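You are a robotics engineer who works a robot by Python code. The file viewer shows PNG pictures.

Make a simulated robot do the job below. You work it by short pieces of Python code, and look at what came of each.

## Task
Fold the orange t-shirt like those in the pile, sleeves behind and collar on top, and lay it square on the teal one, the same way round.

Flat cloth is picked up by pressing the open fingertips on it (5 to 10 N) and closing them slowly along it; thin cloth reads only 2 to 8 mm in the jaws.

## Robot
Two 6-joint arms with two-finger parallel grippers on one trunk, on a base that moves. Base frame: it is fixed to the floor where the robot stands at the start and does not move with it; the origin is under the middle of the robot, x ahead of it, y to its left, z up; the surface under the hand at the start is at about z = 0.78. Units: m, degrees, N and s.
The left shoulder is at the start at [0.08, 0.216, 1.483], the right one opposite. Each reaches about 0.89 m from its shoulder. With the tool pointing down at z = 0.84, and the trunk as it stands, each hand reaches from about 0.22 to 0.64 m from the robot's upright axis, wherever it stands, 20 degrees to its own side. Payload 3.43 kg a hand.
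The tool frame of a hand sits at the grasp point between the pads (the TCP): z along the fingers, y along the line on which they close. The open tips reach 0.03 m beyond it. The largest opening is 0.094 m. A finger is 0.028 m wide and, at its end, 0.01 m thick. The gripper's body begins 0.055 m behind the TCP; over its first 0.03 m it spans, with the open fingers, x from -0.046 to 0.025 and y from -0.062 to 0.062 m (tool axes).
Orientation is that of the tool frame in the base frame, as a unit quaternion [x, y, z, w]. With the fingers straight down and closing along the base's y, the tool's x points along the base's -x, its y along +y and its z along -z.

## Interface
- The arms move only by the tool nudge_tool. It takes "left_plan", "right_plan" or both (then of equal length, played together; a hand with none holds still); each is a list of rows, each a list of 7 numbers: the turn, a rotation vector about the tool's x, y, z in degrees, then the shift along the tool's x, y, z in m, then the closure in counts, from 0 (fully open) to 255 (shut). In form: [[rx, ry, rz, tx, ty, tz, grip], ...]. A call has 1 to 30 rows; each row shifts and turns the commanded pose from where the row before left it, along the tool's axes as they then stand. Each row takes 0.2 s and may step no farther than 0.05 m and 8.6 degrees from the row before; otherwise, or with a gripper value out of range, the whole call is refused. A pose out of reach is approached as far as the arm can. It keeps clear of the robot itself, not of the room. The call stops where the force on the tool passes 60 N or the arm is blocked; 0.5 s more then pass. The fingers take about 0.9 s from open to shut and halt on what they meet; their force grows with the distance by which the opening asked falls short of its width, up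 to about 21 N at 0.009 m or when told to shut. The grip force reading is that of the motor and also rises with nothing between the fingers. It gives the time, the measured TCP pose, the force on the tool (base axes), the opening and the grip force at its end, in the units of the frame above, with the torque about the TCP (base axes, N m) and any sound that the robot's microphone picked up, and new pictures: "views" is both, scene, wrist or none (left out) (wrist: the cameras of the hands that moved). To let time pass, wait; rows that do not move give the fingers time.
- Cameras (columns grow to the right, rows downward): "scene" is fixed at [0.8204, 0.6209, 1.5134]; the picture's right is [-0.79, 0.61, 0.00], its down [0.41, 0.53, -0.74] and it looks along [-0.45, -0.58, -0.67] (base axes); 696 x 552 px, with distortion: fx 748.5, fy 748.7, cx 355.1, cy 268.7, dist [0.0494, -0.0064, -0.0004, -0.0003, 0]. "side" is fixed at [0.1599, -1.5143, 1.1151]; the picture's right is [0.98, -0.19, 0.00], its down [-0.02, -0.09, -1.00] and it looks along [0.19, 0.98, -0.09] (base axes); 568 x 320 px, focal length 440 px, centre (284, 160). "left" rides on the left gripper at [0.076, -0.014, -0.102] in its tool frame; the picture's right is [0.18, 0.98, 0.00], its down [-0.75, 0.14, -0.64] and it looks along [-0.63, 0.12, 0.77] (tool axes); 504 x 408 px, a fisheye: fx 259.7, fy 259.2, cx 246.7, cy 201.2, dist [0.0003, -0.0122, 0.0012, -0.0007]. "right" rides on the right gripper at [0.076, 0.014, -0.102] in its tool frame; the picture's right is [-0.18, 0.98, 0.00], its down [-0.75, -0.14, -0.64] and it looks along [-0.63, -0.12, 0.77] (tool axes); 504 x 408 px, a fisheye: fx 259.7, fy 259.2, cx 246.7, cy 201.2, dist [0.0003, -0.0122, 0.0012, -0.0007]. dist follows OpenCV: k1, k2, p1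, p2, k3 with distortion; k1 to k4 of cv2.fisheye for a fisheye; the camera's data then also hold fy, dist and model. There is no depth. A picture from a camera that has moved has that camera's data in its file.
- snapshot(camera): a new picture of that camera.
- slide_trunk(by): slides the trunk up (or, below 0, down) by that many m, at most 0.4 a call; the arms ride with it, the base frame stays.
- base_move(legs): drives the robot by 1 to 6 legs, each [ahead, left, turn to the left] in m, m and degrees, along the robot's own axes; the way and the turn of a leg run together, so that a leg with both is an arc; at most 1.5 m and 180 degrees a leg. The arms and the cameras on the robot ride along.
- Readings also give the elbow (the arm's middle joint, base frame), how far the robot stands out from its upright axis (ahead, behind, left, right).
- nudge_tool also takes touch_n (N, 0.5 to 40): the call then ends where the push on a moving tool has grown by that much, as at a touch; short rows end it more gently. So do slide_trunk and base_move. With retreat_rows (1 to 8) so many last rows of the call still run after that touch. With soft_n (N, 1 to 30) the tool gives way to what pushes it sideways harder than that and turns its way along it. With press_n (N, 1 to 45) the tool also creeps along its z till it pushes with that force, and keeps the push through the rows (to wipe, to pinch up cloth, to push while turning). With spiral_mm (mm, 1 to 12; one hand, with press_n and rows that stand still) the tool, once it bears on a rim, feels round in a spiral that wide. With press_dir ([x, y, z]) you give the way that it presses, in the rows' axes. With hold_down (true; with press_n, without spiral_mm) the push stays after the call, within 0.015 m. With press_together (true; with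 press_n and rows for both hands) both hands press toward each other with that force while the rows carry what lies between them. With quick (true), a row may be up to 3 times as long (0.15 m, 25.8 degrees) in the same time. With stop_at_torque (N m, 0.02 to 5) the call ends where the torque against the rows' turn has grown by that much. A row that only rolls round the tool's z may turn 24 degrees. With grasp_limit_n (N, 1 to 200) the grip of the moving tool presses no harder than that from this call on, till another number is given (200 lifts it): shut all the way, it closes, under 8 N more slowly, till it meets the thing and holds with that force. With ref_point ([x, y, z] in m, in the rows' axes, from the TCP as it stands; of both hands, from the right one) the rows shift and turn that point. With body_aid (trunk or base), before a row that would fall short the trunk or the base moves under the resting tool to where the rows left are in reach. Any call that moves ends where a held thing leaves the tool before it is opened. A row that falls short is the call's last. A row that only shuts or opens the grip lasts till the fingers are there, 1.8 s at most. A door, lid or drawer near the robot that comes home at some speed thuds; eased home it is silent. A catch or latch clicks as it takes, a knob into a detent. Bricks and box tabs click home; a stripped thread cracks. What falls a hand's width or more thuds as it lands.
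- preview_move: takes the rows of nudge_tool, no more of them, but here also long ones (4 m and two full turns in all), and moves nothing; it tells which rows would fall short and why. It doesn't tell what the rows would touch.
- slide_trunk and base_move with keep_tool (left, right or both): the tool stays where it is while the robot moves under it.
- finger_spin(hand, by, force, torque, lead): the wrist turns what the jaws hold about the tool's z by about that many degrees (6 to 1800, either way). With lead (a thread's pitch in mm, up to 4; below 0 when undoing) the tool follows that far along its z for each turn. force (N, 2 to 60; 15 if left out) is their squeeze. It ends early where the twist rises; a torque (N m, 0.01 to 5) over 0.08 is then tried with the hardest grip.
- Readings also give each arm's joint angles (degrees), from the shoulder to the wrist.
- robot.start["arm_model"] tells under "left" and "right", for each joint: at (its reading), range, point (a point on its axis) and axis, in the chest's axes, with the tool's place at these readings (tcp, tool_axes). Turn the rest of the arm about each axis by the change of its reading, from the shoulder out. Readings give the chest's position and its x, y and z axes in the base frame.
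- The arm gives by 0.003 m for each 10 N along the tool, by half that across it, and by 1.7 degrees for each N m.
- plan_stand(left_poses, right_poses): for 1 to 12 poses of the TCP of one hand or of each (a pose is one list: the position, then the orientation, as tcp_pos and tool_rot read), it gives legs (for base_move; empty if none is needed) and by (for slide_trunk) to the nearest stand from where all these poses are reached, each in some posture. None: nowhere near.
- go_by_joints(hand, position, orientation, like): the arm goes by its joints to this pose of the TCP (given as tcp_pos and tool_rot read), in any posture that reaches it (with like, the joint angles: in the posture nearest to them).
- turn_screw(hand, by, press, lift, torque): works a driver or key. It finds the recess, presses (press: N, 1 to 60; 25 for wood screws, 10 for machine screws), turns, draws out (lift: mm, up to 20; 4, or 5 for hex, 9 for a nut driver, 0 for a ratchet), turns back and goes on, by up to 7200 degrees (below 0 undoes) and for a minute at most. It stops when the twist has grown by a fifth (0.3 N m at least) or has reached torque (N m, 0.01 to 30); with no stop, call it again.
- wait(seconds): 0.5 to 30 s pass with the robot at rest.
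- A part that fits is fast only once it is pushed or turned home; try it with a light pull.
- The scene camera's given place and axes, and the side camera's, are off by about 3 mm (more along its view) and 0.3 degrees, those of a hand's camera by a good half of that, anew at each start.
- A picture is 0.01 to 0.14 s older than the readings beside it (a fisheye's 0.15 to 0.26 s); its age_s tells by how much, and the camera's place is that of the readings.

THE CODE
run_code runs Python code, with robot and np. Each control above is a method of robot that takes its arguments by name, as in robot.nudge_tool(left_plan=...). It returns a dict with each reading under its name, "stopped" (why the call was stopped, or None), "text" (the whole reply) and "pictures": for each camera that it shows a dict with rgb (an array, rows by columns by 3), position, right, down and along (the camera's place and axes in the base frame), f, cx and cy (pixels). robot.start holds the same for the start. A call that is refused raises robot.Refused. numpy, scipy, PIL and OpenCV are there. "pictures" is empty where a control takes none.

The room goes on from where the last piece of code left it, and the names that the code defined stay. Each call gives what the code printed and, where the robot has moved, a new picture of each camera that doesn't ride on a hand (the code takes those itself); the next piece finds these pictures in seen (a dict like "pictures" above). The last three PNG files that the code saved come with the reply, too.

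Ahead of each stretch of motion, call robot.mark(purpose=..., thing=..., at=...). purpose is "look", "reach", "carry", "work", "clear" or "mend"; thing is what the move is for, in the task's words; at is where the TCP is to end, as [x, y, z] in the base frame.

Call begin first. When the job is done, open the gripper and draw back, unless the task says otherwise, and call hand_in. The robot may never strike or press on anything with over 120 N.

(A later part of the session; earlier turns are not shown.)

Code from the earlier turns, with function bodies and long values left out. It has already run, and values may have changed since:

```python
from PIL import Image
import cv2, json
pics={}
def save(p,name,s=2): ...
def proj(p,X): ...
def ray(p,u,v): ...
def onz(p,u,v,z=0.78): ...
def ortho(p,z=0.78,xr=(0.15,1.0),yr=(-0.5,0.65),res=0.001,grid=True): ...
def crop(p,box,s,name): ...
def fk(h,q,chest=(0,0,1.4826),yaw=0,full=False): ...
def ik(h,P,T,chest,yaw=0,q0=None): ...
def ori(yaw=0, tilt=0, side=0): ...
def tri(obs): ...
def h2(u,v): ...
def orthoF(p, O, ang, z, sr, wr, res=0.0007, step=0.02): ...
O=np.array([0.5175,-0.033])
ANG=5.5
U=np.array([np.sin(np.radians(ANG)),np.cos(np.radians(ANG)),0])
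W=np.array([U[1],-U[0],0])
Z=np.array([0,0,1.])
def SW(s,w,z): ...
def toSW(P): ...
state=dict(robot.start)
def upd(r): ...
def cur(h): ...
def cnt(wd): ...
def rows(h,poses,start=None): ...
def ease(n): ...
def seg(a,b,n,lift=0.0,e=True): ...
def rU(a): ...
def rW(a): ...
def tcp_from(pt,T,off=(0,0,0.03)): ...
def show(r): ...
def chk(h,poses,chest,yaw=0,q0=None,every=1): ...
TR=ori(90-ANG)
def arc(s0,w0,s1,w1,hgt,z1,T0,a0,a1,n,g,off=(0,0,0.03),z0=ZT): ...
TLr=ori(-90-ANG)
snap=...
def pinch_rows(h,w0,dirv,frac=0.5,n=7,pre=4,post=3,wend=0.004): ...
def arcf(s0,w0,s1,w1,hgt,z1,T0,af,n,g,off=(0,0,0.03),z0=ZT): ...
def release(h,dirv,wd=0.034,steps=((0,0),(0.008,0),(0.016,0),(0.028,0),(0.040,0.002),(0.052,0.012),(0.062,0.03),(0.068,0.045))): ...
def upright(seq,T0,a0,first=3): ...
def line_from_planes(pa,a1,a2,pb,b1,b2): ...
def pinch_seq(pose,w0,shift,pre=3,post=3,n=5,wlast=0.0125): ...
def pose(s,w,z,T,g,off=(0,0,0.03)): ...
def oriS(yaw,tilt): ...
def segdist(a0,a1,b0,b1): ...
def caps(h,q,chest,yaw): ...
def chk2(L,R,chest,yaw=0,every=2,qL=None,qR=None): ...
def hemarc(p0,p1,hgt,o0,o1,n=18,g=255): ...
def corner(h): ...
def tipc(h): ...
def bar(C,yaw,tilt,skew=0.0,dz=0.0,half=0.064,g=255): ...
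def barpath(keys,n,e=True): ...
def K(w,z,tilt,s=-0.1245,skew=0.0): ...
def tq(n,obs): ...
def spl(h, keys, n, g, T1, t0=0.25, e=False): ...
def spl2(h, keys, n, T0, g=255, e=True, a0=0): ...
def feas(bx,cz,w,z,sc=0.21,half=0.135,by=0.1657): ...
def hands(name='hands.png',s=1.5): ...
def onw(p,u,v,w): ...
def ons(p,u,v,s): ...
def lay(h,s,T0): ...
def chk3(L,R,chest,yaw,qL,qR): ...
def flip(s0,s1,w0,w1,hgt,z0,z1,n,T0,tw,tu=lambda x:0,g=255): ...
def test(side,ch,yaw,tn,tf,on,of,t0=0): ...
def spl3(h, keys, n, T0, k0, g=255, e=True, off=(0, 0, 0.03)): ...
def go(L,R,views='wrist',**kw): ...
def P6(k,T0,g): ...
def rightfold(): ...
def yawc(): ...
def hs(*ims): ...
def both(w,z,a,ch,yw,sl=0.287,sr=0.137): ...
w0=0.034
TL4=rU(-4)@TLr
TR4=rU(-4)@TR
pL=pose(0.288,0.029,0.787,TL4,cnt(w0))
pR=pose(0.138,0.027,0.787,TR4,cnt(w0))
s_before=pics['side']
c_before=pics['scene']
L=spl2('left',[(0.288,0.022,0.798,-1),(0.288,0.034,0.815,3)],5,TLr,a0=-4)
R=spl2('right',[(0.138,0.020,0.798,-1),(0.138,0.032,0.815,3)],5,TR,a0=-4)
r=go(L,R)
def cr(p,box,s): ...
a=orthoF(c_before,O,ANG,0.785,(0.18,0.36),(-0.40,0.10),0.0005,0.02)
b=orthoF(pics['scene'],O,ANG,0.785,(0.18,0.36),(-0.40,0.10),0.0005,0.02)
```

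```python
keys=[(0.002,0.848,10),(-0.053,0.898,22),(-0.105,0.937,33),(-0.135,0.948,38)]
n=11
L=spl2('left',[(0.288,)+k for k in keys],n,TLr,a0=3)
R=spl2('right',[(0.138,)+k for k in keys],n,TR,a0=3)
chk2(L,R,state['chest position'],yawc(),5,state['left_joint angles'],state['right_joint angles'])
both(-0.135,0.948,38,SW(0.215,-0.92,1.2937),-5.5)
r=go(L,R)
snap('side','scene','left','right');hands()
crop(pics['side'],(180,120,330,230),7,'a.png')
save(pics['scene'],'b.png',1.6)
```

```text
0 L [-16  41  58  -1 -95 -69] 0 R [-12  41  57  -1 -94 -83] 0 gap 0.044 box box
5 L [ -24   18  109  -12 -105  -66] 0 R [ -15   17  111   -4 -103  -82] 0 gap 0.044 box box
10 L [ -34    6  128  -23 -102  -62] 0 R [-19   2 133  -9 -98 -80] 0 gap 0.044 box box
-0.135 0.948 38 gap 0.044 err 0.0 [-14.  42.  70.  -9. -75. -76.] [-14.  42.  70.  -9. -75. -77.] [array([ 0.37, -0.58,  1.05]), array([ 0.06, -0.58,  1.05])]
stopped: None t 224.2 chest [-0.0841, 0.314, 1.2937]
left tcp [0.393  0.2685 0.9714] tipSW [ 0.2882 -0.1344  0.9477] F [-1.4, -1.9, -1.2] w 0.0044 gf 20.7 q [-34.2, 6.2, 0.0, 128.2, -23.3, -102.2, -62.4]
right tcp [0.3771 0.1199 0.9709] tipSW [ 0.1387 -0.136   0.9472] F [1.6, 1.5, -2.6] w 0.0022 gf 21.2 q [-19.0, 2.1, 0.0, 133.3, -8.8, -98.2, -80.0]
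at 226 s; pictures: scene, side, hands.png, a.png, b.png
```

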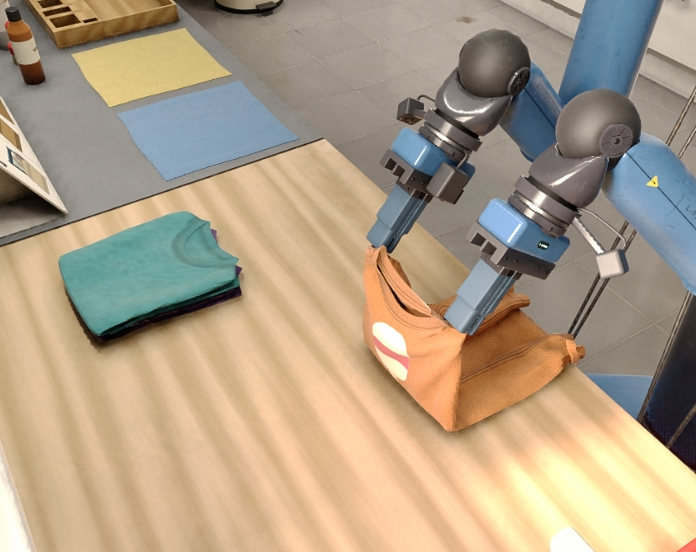

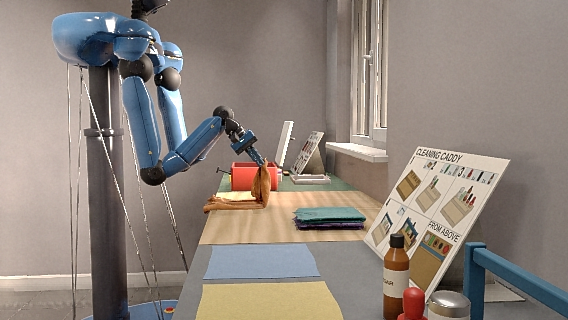

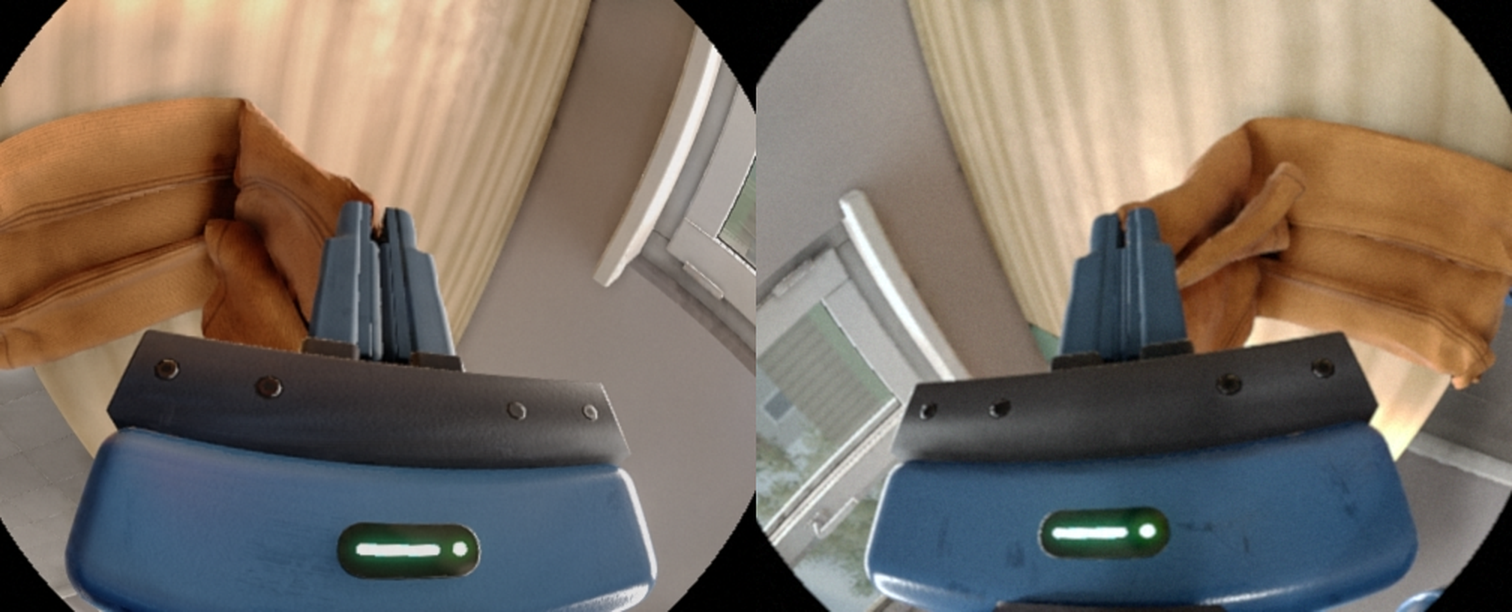

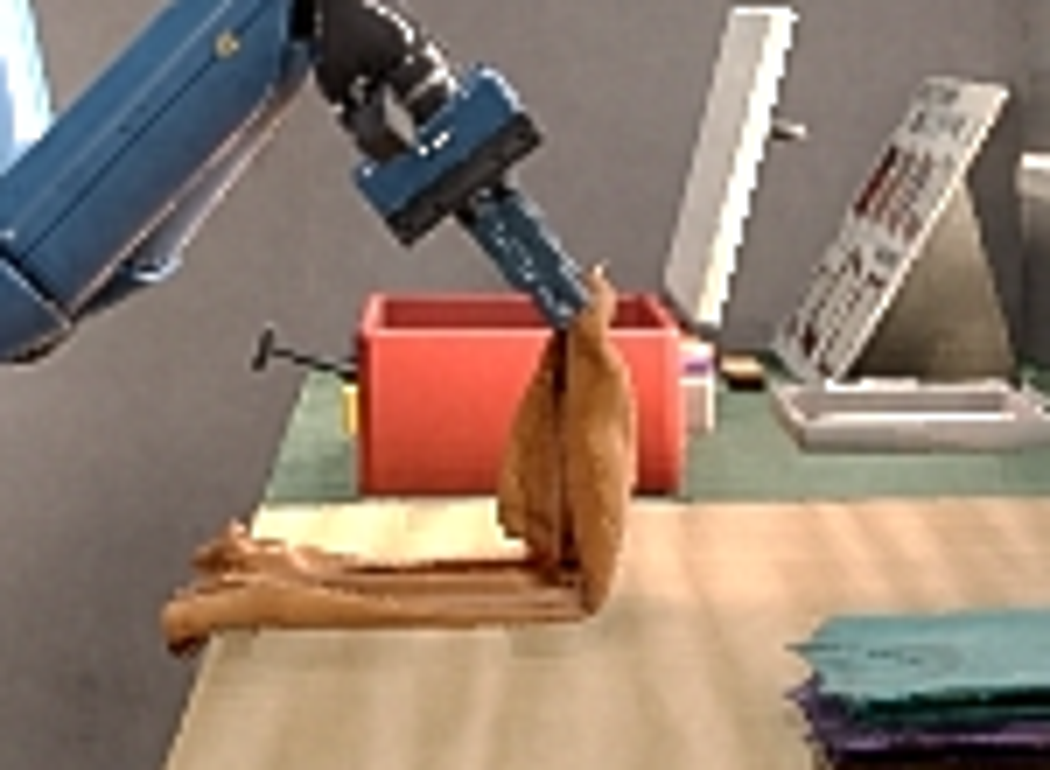

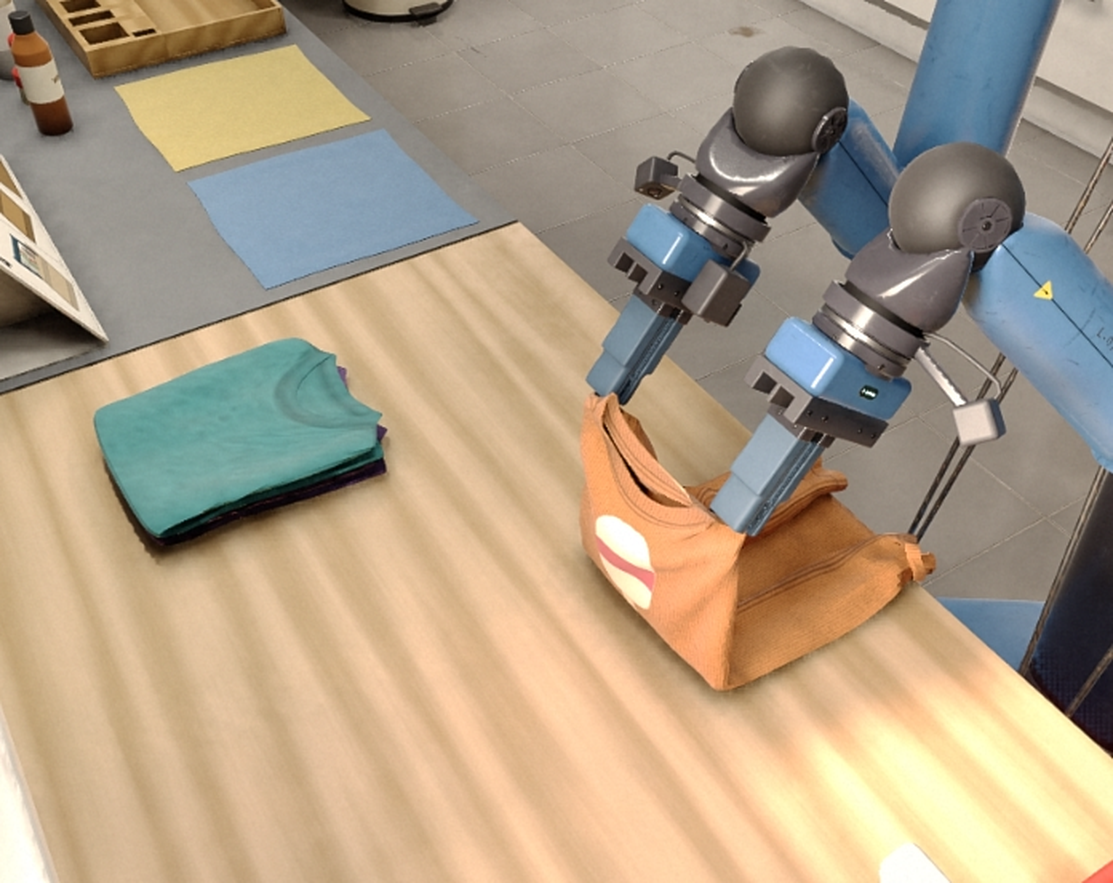

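```python
crop(pics['right'],(230,60,430,260),5,'a.png')
crop(pics['left'],(100,50,300,250),5,'b.png')
tq('cuff',[(pics['side'],(252,194.5)),(pics['right'],(365,118))])
tq('cuff2',[(pics['left'],(208/1.5,228/1.5)),(pics['right'],((1288-756)/1.5,245/1.5))])
print('kinks',toSW(onz(pics['scene'],724/1.6,689/1.6,0.783)).round(3),toSW(onz(pics['right'],(1250-756)/1.5,120/1.5,0.785)).round(3),toSW(onz(pics['left'],243/1.5,98/1.5,0.785)).round(3))
```

```text
cuff [ 0.153 -0.176  0.835] [[0.2, -0.1], [0.9, 0.1]]
cuff2 [ 0.221 -0.158  0.806] [[-0.5, 0.1], [-0.5, -0.0]]
kinks [ 0.301 -0.136  0.783] [ 0.136 -0.122  0.785] [ 0.308 -0.125  0.785]
at 226 s; pictures: a.png, b.png
```

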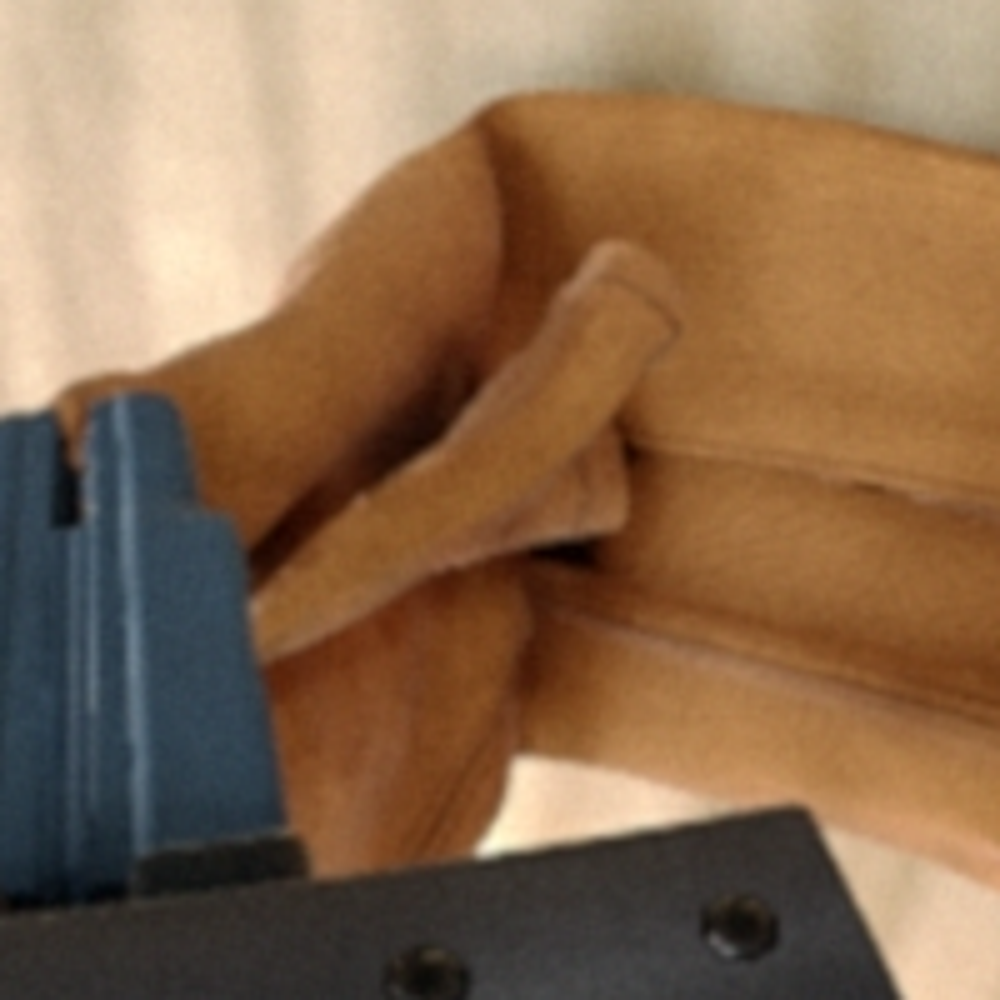

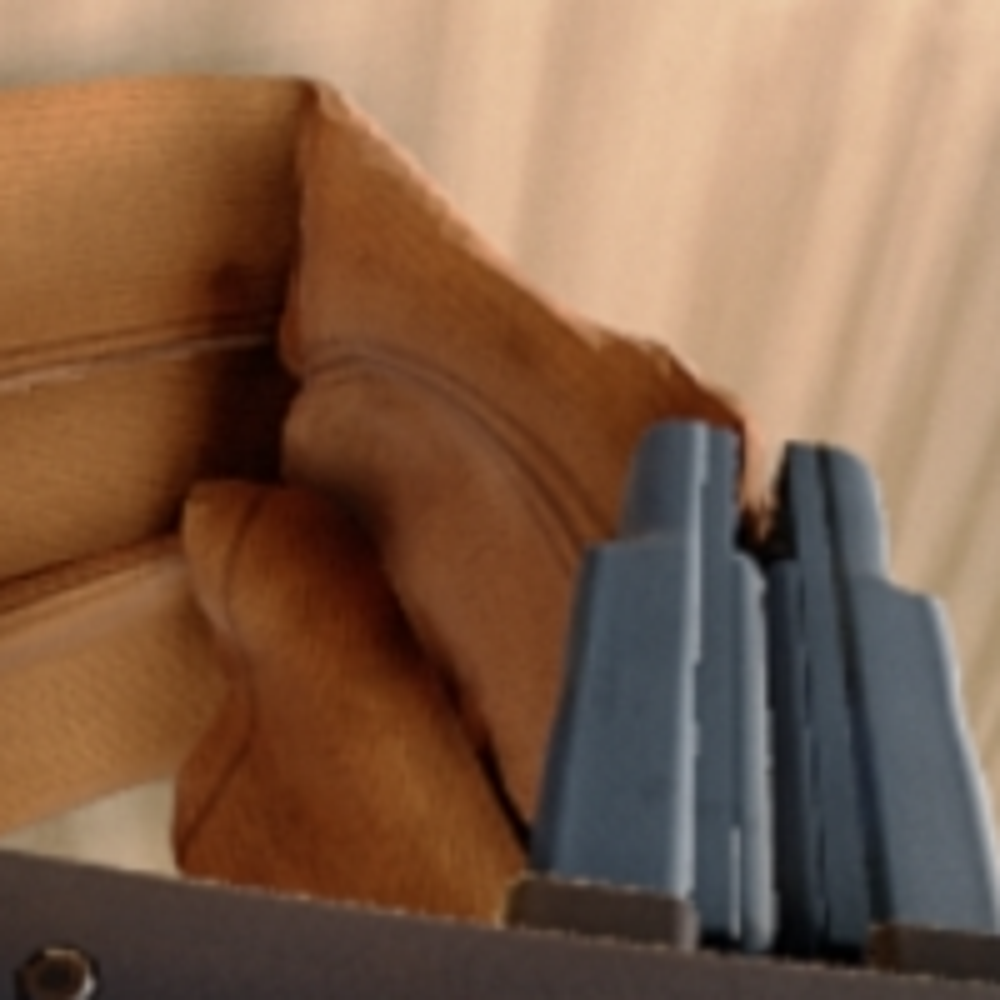

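```python
r=robot.base_move(legs=[[-0.285,-0.085,4.7]],keep_tool='both');show(r);print(r['robot x, y, heading'],toSW(state['chest position']),yawc())
keys=[(-0.195,0.928,50),(-0.255,0.888,62),(-0.30,0.845,72),(-0.318,0.822,76)]
n=11
L=spl2('left',[(0.288,)+k for k in keys],n,TLr,a0=38)
R=spl2('right',[(0.138,)+k for k in keys],n,TR,a0=38)
chk2(L,R,state['chest position'],yawc(),5,state['left_joint angles'],state['right_joint angles'])
if r['stopped'] is None:
    r=go(L,R)
snap('side','scene','left','right');hands()
crop(pics['side'],(150,140,300,240),7,'a.png')
im=orthoF(pics['scene'],O,ANG,0.797,(0.04,0.38),(-0.42,-0.06),0.0004,0.02); Image.fromarray(im).save('ortho.png')
```

```text
stopped: None t 232.4 chest [-0.3799, 0.2704, 1.2937]
left tcp [0.3909 0.2665 0.971 ] tipSW [ 0.2858 -0.1363  0.9473] F [-2.7, -1.3, -2.4] w 0.0044 gf 20.8 q [-14.0, 41.9, 0.0, 70.0, -8.8, -74.8, -76.3]
right tcp [0.3746 0.1174 0.971 ] tipSW [ 0.136  -0.1381  0.9474] F [0.9, 1.0, -3.0] w 0.0022 gf 20.7 q [-14.1, 41.6, 0.0, 70.3, -8.8, -74.7, -76.6]
[-0.3813, 0.2696, -5.8] [ 0.21599123 -0.92234815  1.2937    ] -5.923237936951026
0 L [-15  38  76 -10 -74 -76] 0 R [-15  38  76 -10 -74 -76] 0 gap 0.044 box box
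5 L [-21   6  99 -28 -45 -60] 0 R [-21   6  98 -27 -44 -61] 0 gap 0.044 box box
10 L [-25  -4  91 -64 -28 -22] 0 R [-25  -4  91 -64 -27 -23] 0 gap 0.044 box box
stopped: None t 235.8 chest [-0.3796, 0.2701, 1.2937]
left tcp [0.2003 0.2864 0.8289] tipSW [ 0.2875 -0.3172  0.8217] F [-2.6, -3.2, -2.5] w 0.0042 gf 21.3 q [-25.4, -3.8, 0.0, 91.3, -64.4, -28.0, -21.7]
right tcp [0.1852 0.1377 0.8291] tipSW [ 0.1381 -0.318   0.8217] F [2.5, 1.3, -2.3] w 0.0022 gf 20.7 q [-25.4, -3.8, 0.0, 91.5, -62.9, -27.4, -23.4]
at 236 s; pictures: scene, side, hands.png, a.png, ortho.png
```

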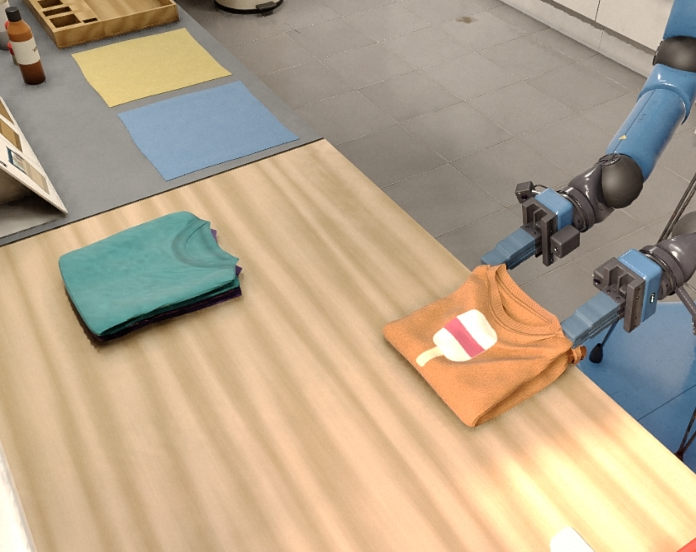

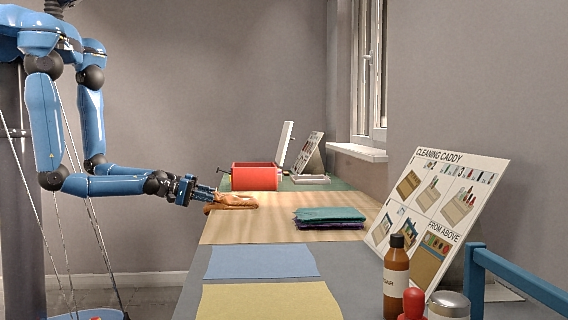

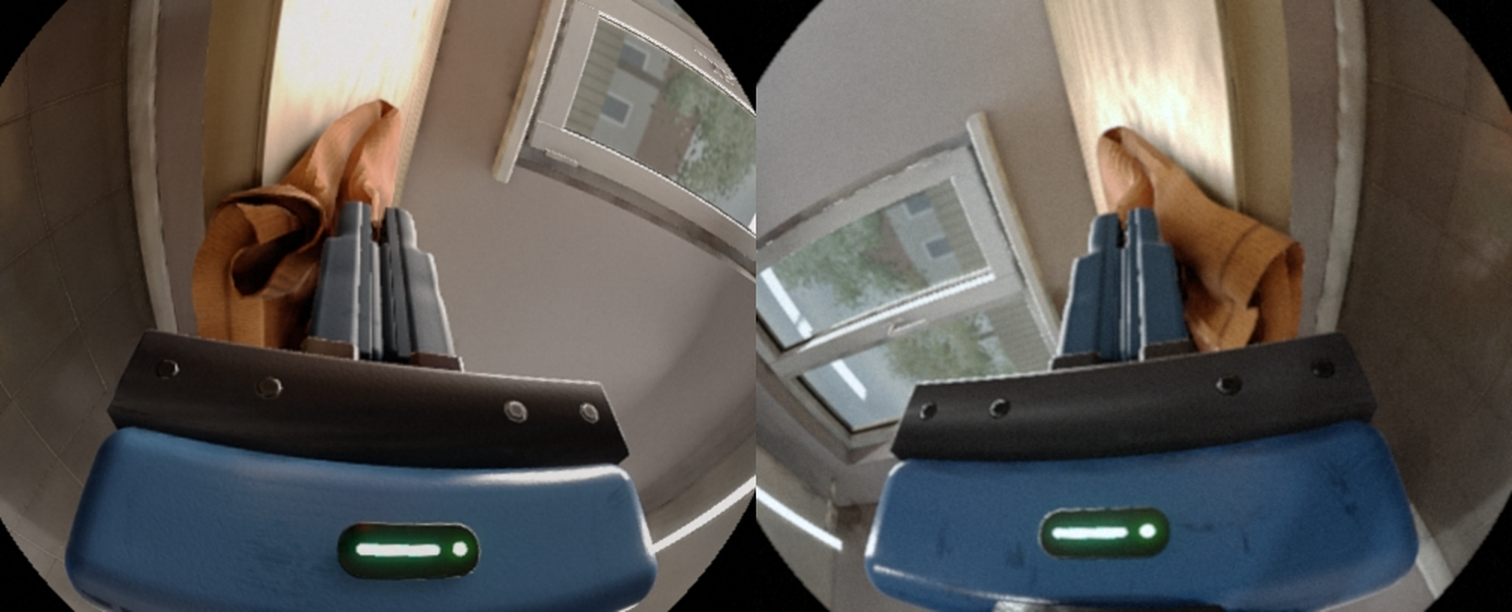

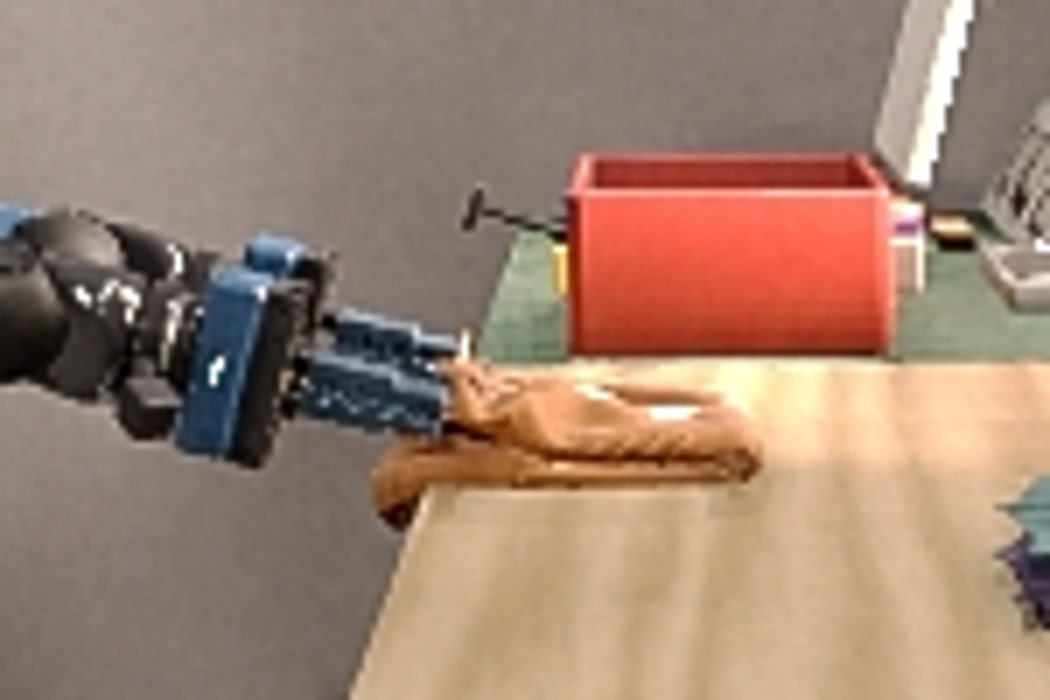

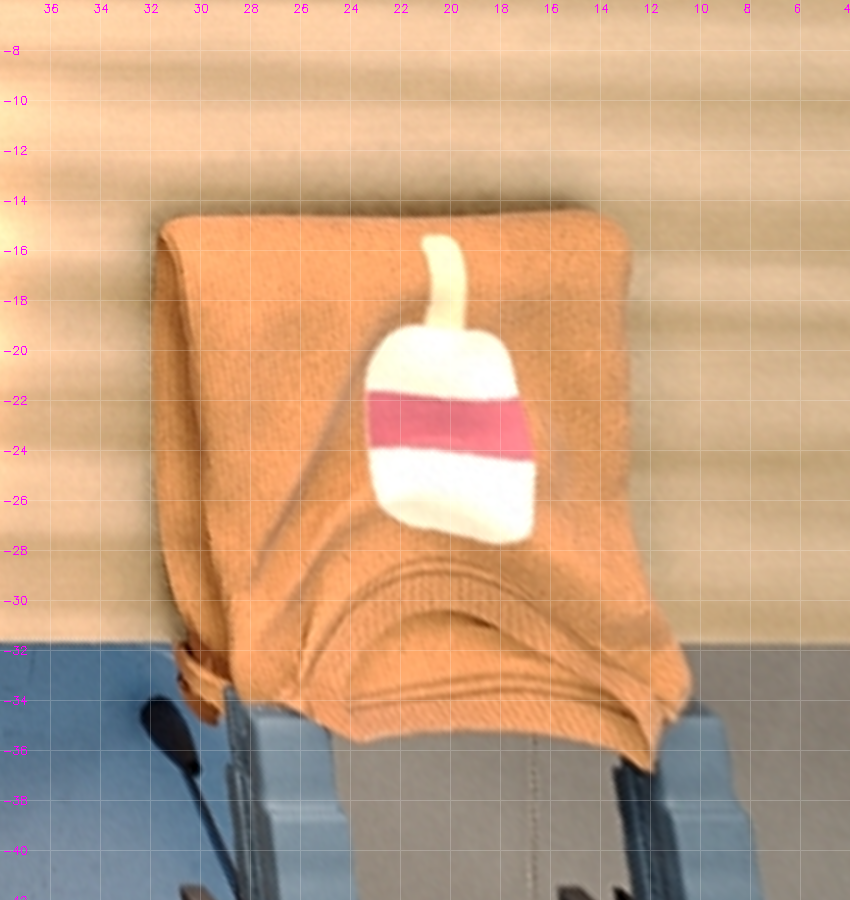

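```python
def rel(s,T0):
    ks=[(-0.322,0.818,77,0),(-0.325,0.815,78,0),(-0.326,0.817,78,0.014),(-0.327,0.821,78,0.024),(-0.329,0.823,78,0.030),(-0.338,0.823,79,0.032),(-0.354,0.821,80,0.036),(-0.372,0.818,82,0.045),(-0.388,0.813,84,0.055)]
    return [pose(s,w,z,rU(a)@T0,cnt(g)) for w,z,a,g in ks]
L=rel(0.290,TLr);R=rel(0.141,TR)
r=go(L[:2],R[:2],views='none')
if r is not None:
    robot.mark(purpose='clear',thing='shoulders of the folded orange t-shirt',at=[float(x) for x in L[-1][0]])
    r=go(L[2:],R[2:])
snap('side','scene','left','right');hands()
crop(pics['side'],(150,160,290,240),8,'a.png')
im=orthoF(pics['scene'],O,ANG,0.797,(0.04,0.38),(-0.42,-0.06),0.0004,0.02); Image.fromarray(im).save('ortho.png')
```

```text
stopped: None t 236.9 chest [-0.3796, 0.2701, 1.2937]
left tcp [0.1923 0.29   0.8206] tipSW [ 0.2904 -0.3253  0.8145] F [-3.5, -4.0, -1.9] w 0.0042 gf 20.9 q [-25.8, -5.0, 0.0, 89.6, -74.7, -26.7, -11.4]
right tcp [0.1784 0.1417 0.821 ] tipSW [ 0.1414 -0.325   0.8147] F [2.4, 0.4, -3.0] w 0.0022 gf 21.2 q [-26.6, -4.4, 0.0, 89.2, -73.4, -26.8, -12.4]
stopped: None t 239.8 chest [-0.3799, 0.2702, 1.2937]
left tcp [0.1296 0.2959 0.8173] tipSW [ 0.2902 -0.3878  0.8141] F [-4.6, -2.3, -2.2] w 0.055 gf 0.0 q [-32.3, -13.0, 0.0, 92.8, -94.4, -32.6, 8.9]
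right tcp [0.1148 0.1464 0.8161] tipSW [ 0.1399 -0.3882  0.8132] F [2.6, 1.0, -2.4] w 0.0548 gf 0.0 q [-32.8, -12.5, 0.0, 91.7, -96.7, -32.5, 11.5]
at 240 s; pictures: scene, side, hands.png, a.png, ortho.png
```

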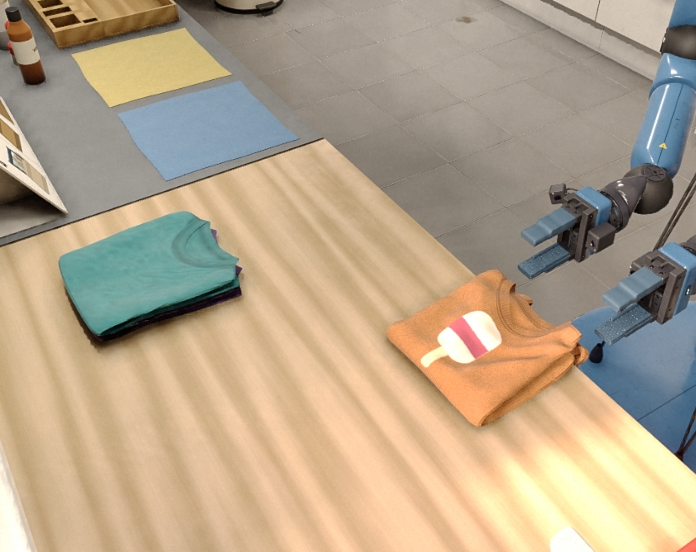

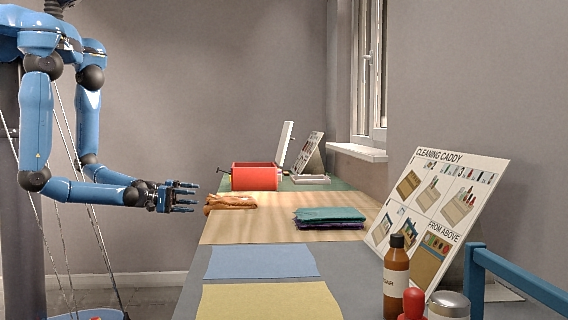

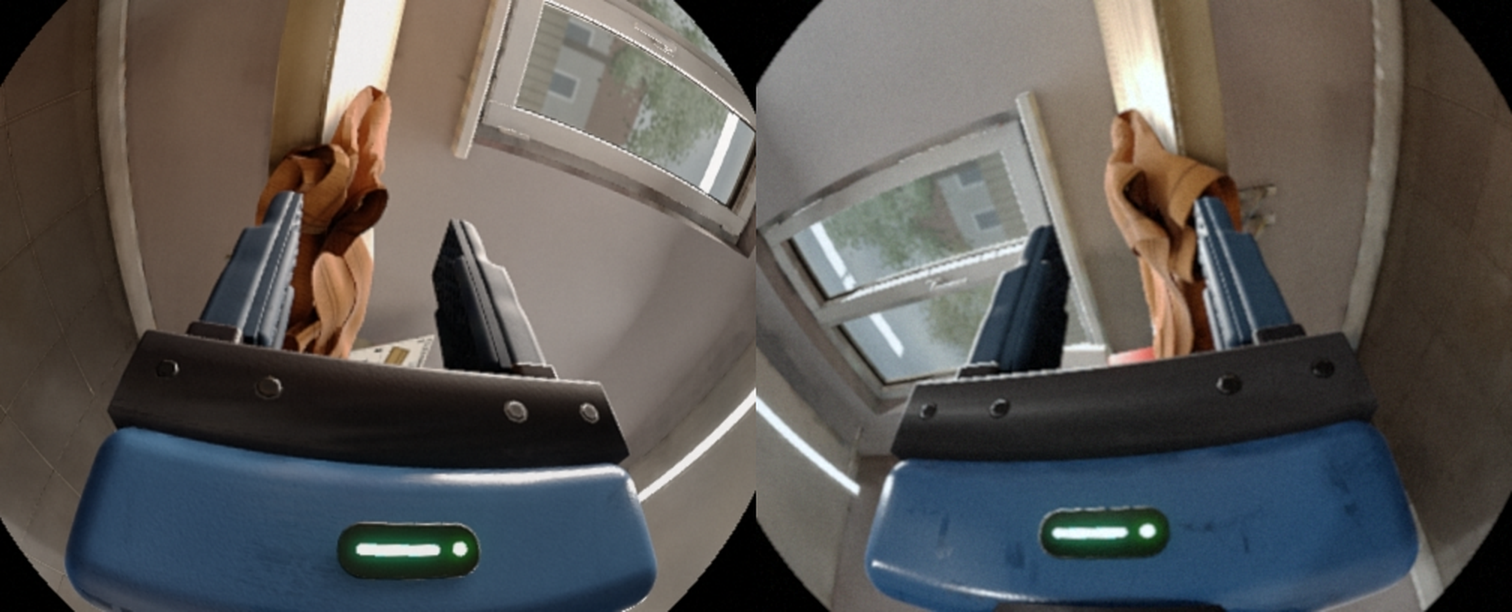

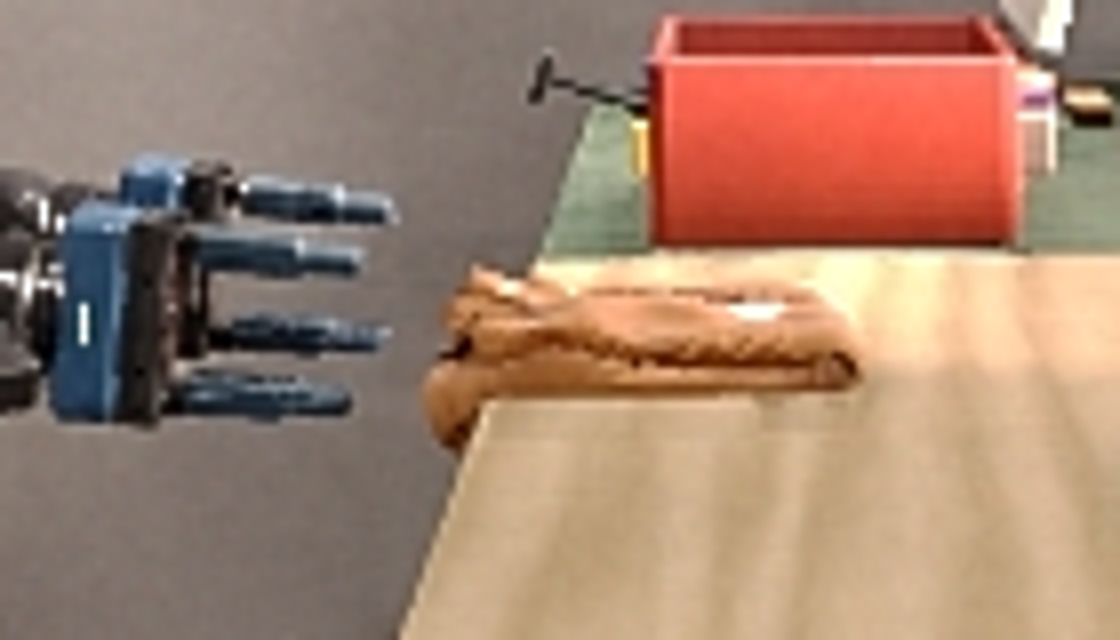

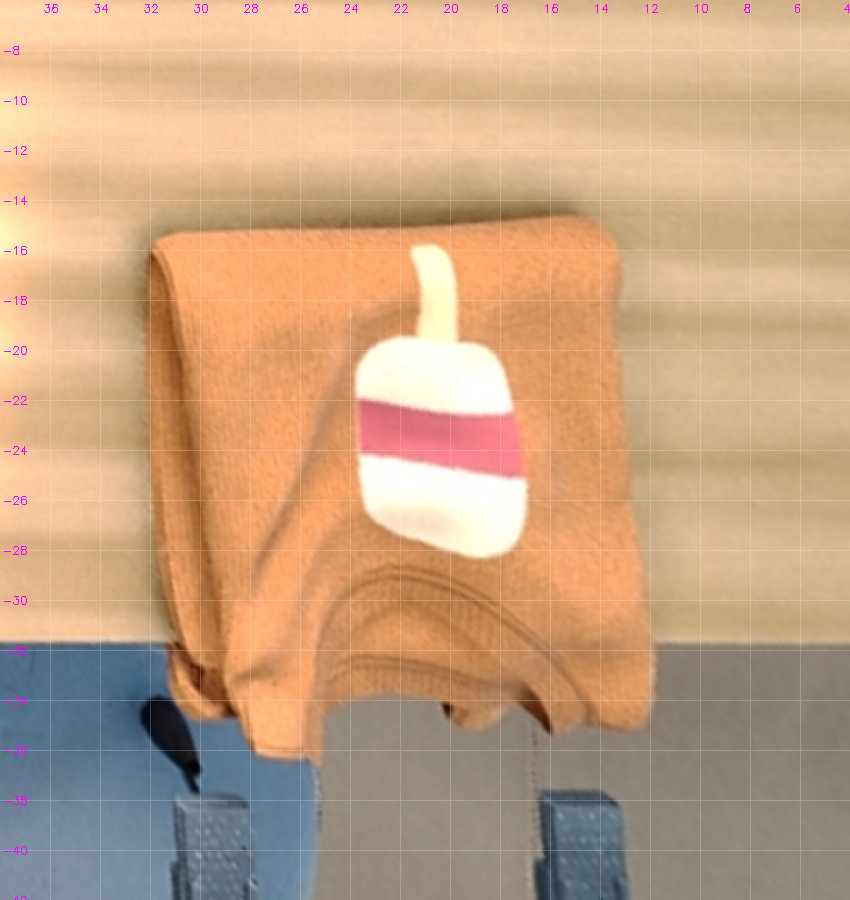

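```python
# upright virtual views from the two hand cameras, and the scene close-up
def onwplane(p,w,sr,zr,res=0.00025):
    ss=np.arange(sr[1],sr[0],-res);zs=np.arange(zr[1],zr[0],-res);Zg,Sg=np.meshgrid(zs,ss,indexing='ij')
    X=np.r_[O,0]+Sg[...,None]*U+w*W+Zg[...,None]*Z
    uv=proj(p,X).astype(np.float32);im=cv2.remap(p['rgb'],uv[...,0],uv[...,1],cv2.INTER_CUBIC);ov=im.copy()
    for z in np.arange(np.ceil(zr[0]*100),zr[1]*100)/100:
        r_=int(round((zr[1]-z)/res));cv2.line(ov,(0,r_),(im.shape[1],r_),(255,255,255),1)
    for s in np.arange(np.ceil(sr[0]*100),sr[1]*100)/100:
        c=int(round((sr[1]-s)/res));cv2.line(ov,(c,0),(c,im.shape[0]),(255,255,255),1)
    im=cv2.addWeighted(im,0.82,ov,0.18,0)
    for z in np.arange(np.ceil(zr[0]*100),zr[1]*100)/100: cv2.putText(im,'%d'%round(z*100),(2,int(round((zr[1]-z)/res))+4),0,0.38,(255,0,255),1)
    for s in np.arange(np.ceil(sr[0]*100),sr[1]*100)/100: cv2.putText(im,'%d'%round(s*100),(int(round((sr[1]-s)/res))-7,12),0,0.38,(255,0,255),1)
    return im
hs(onwplane(pics['left'],-0.345,(0.20,0.34),(0.73,0.85),0.0002),onwplane(pics['right'],-0.345,(0.09,0.23),(0.73,0.85),0.0002)).save('a.png')
crop(pics['scene'],(460,255,610,400),7,'b.png')
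print(ons(pics['side'],150+450/8,160+450/8,0.14),ons(pics['side'],150+423/8,160+395/8,0.14),ons(pics['side'],150+480/8,160+402/8,0.128),ons(pics['side'],150+352/8,160+395/8,0.126))
print(toSW(pics['left']['position']),toSW(pics['right']['position']))
```

```text
[ 0.14  -0.349  0.757] [ 0.14  -0.361  0.783] [ 0.128 -0.334  0.782] [ 0.126 -0.393  0.787]
[ 0.36697953 -0.52177558  0.8146    ] [ 0.06457616 -0.52189204  0.8111    ]
at 240 s; pictures: a.png, b.png
```

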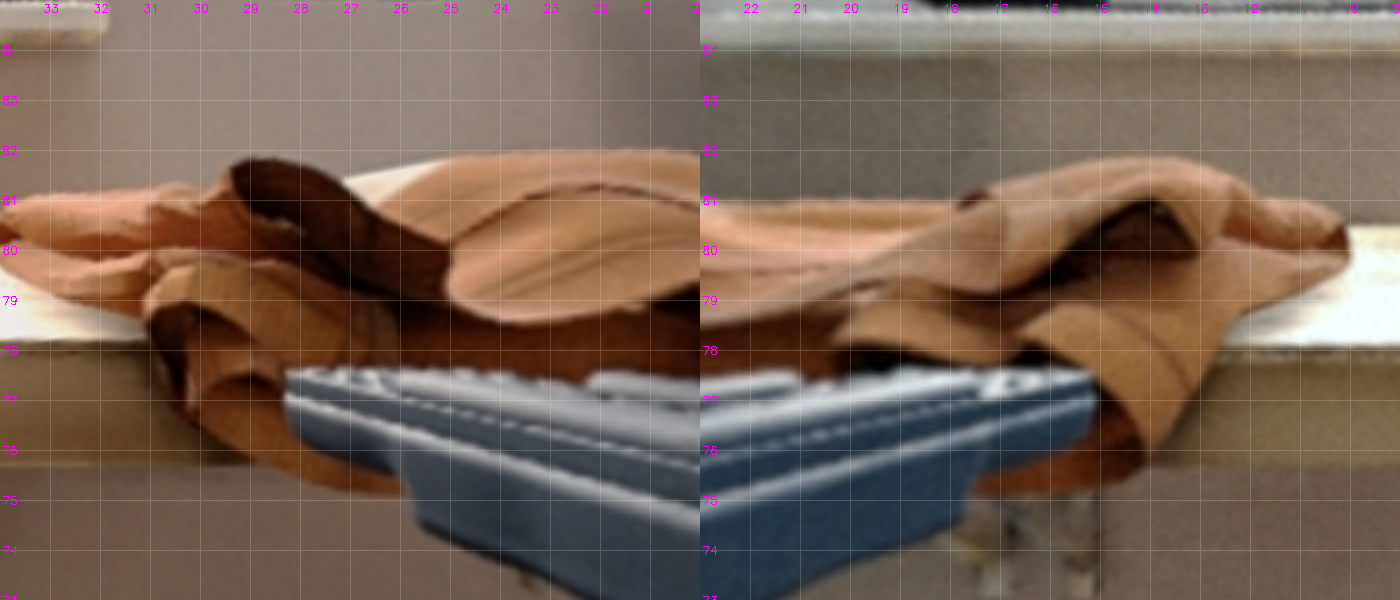

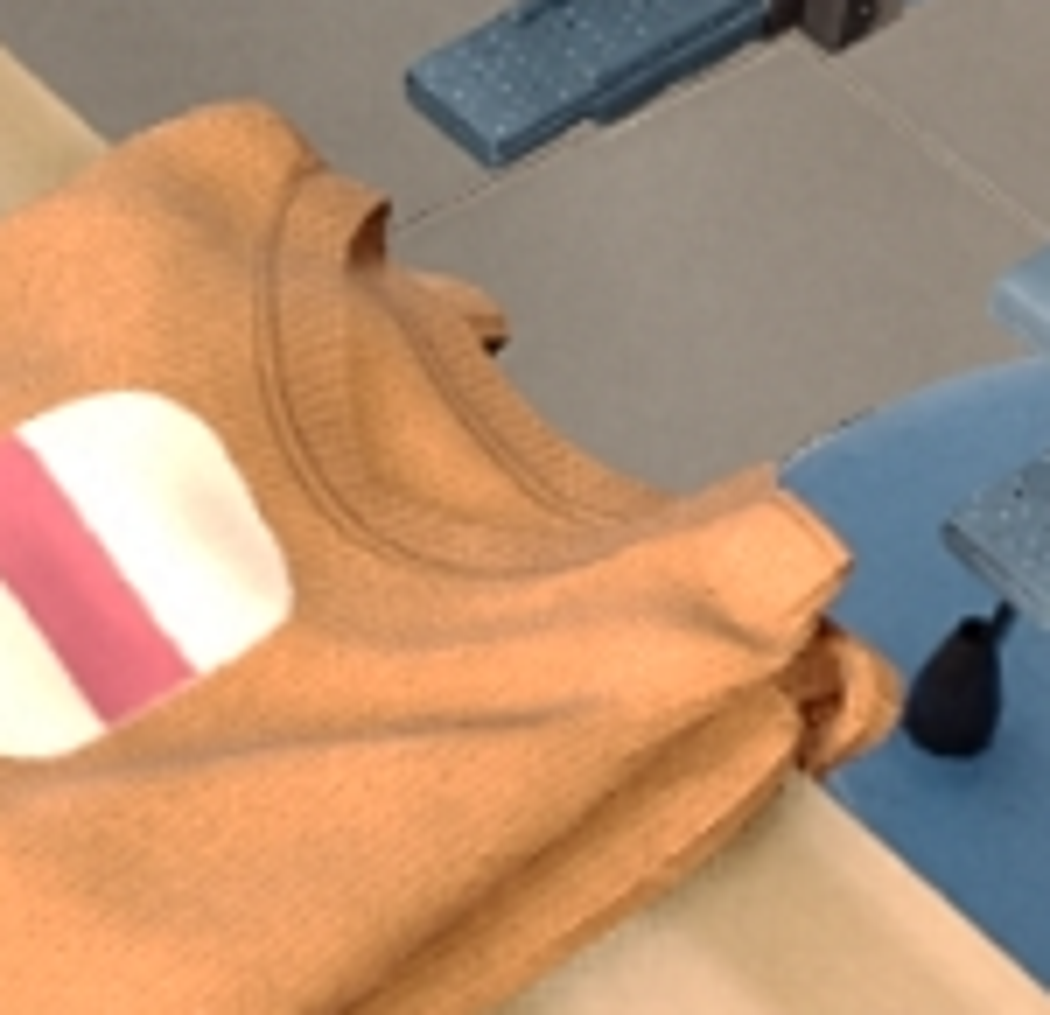

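```python
sL,sR=0.280,0.150
def mk(ks,s,T0): return [pose(s,w,z,rU(a)@T0,cnt(g)) for w,z,a,g in ks]
ks=[(-0.388,0.806,86,0.07),(-0.386,0.797,88,0.084),(-0.382,0.790,90,0.09),(-0.372,0.787,90,0.09),(-0.358,0.787,90,0.09),(-0.345,0.787,90,0.09),(-0.338,0.787,90,0.09),(-0.3365,0.787,90,0.09)]
L=mk(ks,sL,TLr);R=mk(ks,sR,TR)
L[0]=mk(ks[:1],0.287,TLr)[0];L[1]=mk(ks[1:2],0.283,TLr)[0];R[0]=mk(ks[:1],0.143,TR)[0];R[1]=mk(ks[1:2],0.147,TR)[0]
robot.mark(purpose='reach',thing='open end of the folded orange t-shirt (all layers)',at=[float(x) for x in L[-1][0]])
r=go(L,R)
snap('side','scene','left','right');hands()
crop(pics['side'],(150,160,290,240),8,'b.png')
hs(onwplane(pics['left'],-0.345,(0.20,0.34),(0.73,0.85),0.0002),onwplane(pics['right'],-0.345,(0.09,0.23),(0.73,0.85),0.0002)).save('a.png')
```

```text
stopped: None t 241.9 chest [-0.38, 0.2702, 1.2937]
left tcp [0.1785 0.2807 0.7869] tipSW [ 0.2798 -0.3375  0.7868] F [-6.4, -2.0, -3.3] w 0.0902 gf 0.1 q [-29.0, -2.4, 0.0, 72.6, -120.8, -34.8, 36.5]
right tcp [0.167  0.1515 0.7863] tipSW [ 0.1501 -0.3366  0.7862] F [1.5, 0.6, -3.3] w 0.0902 gf 0.0 q [-29.4, -1.8, 0.0, 71.8, -121.4, -34.6, 36.6]
at 242 s; pictures: scene, side, hands.png, b.png, a.png
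```

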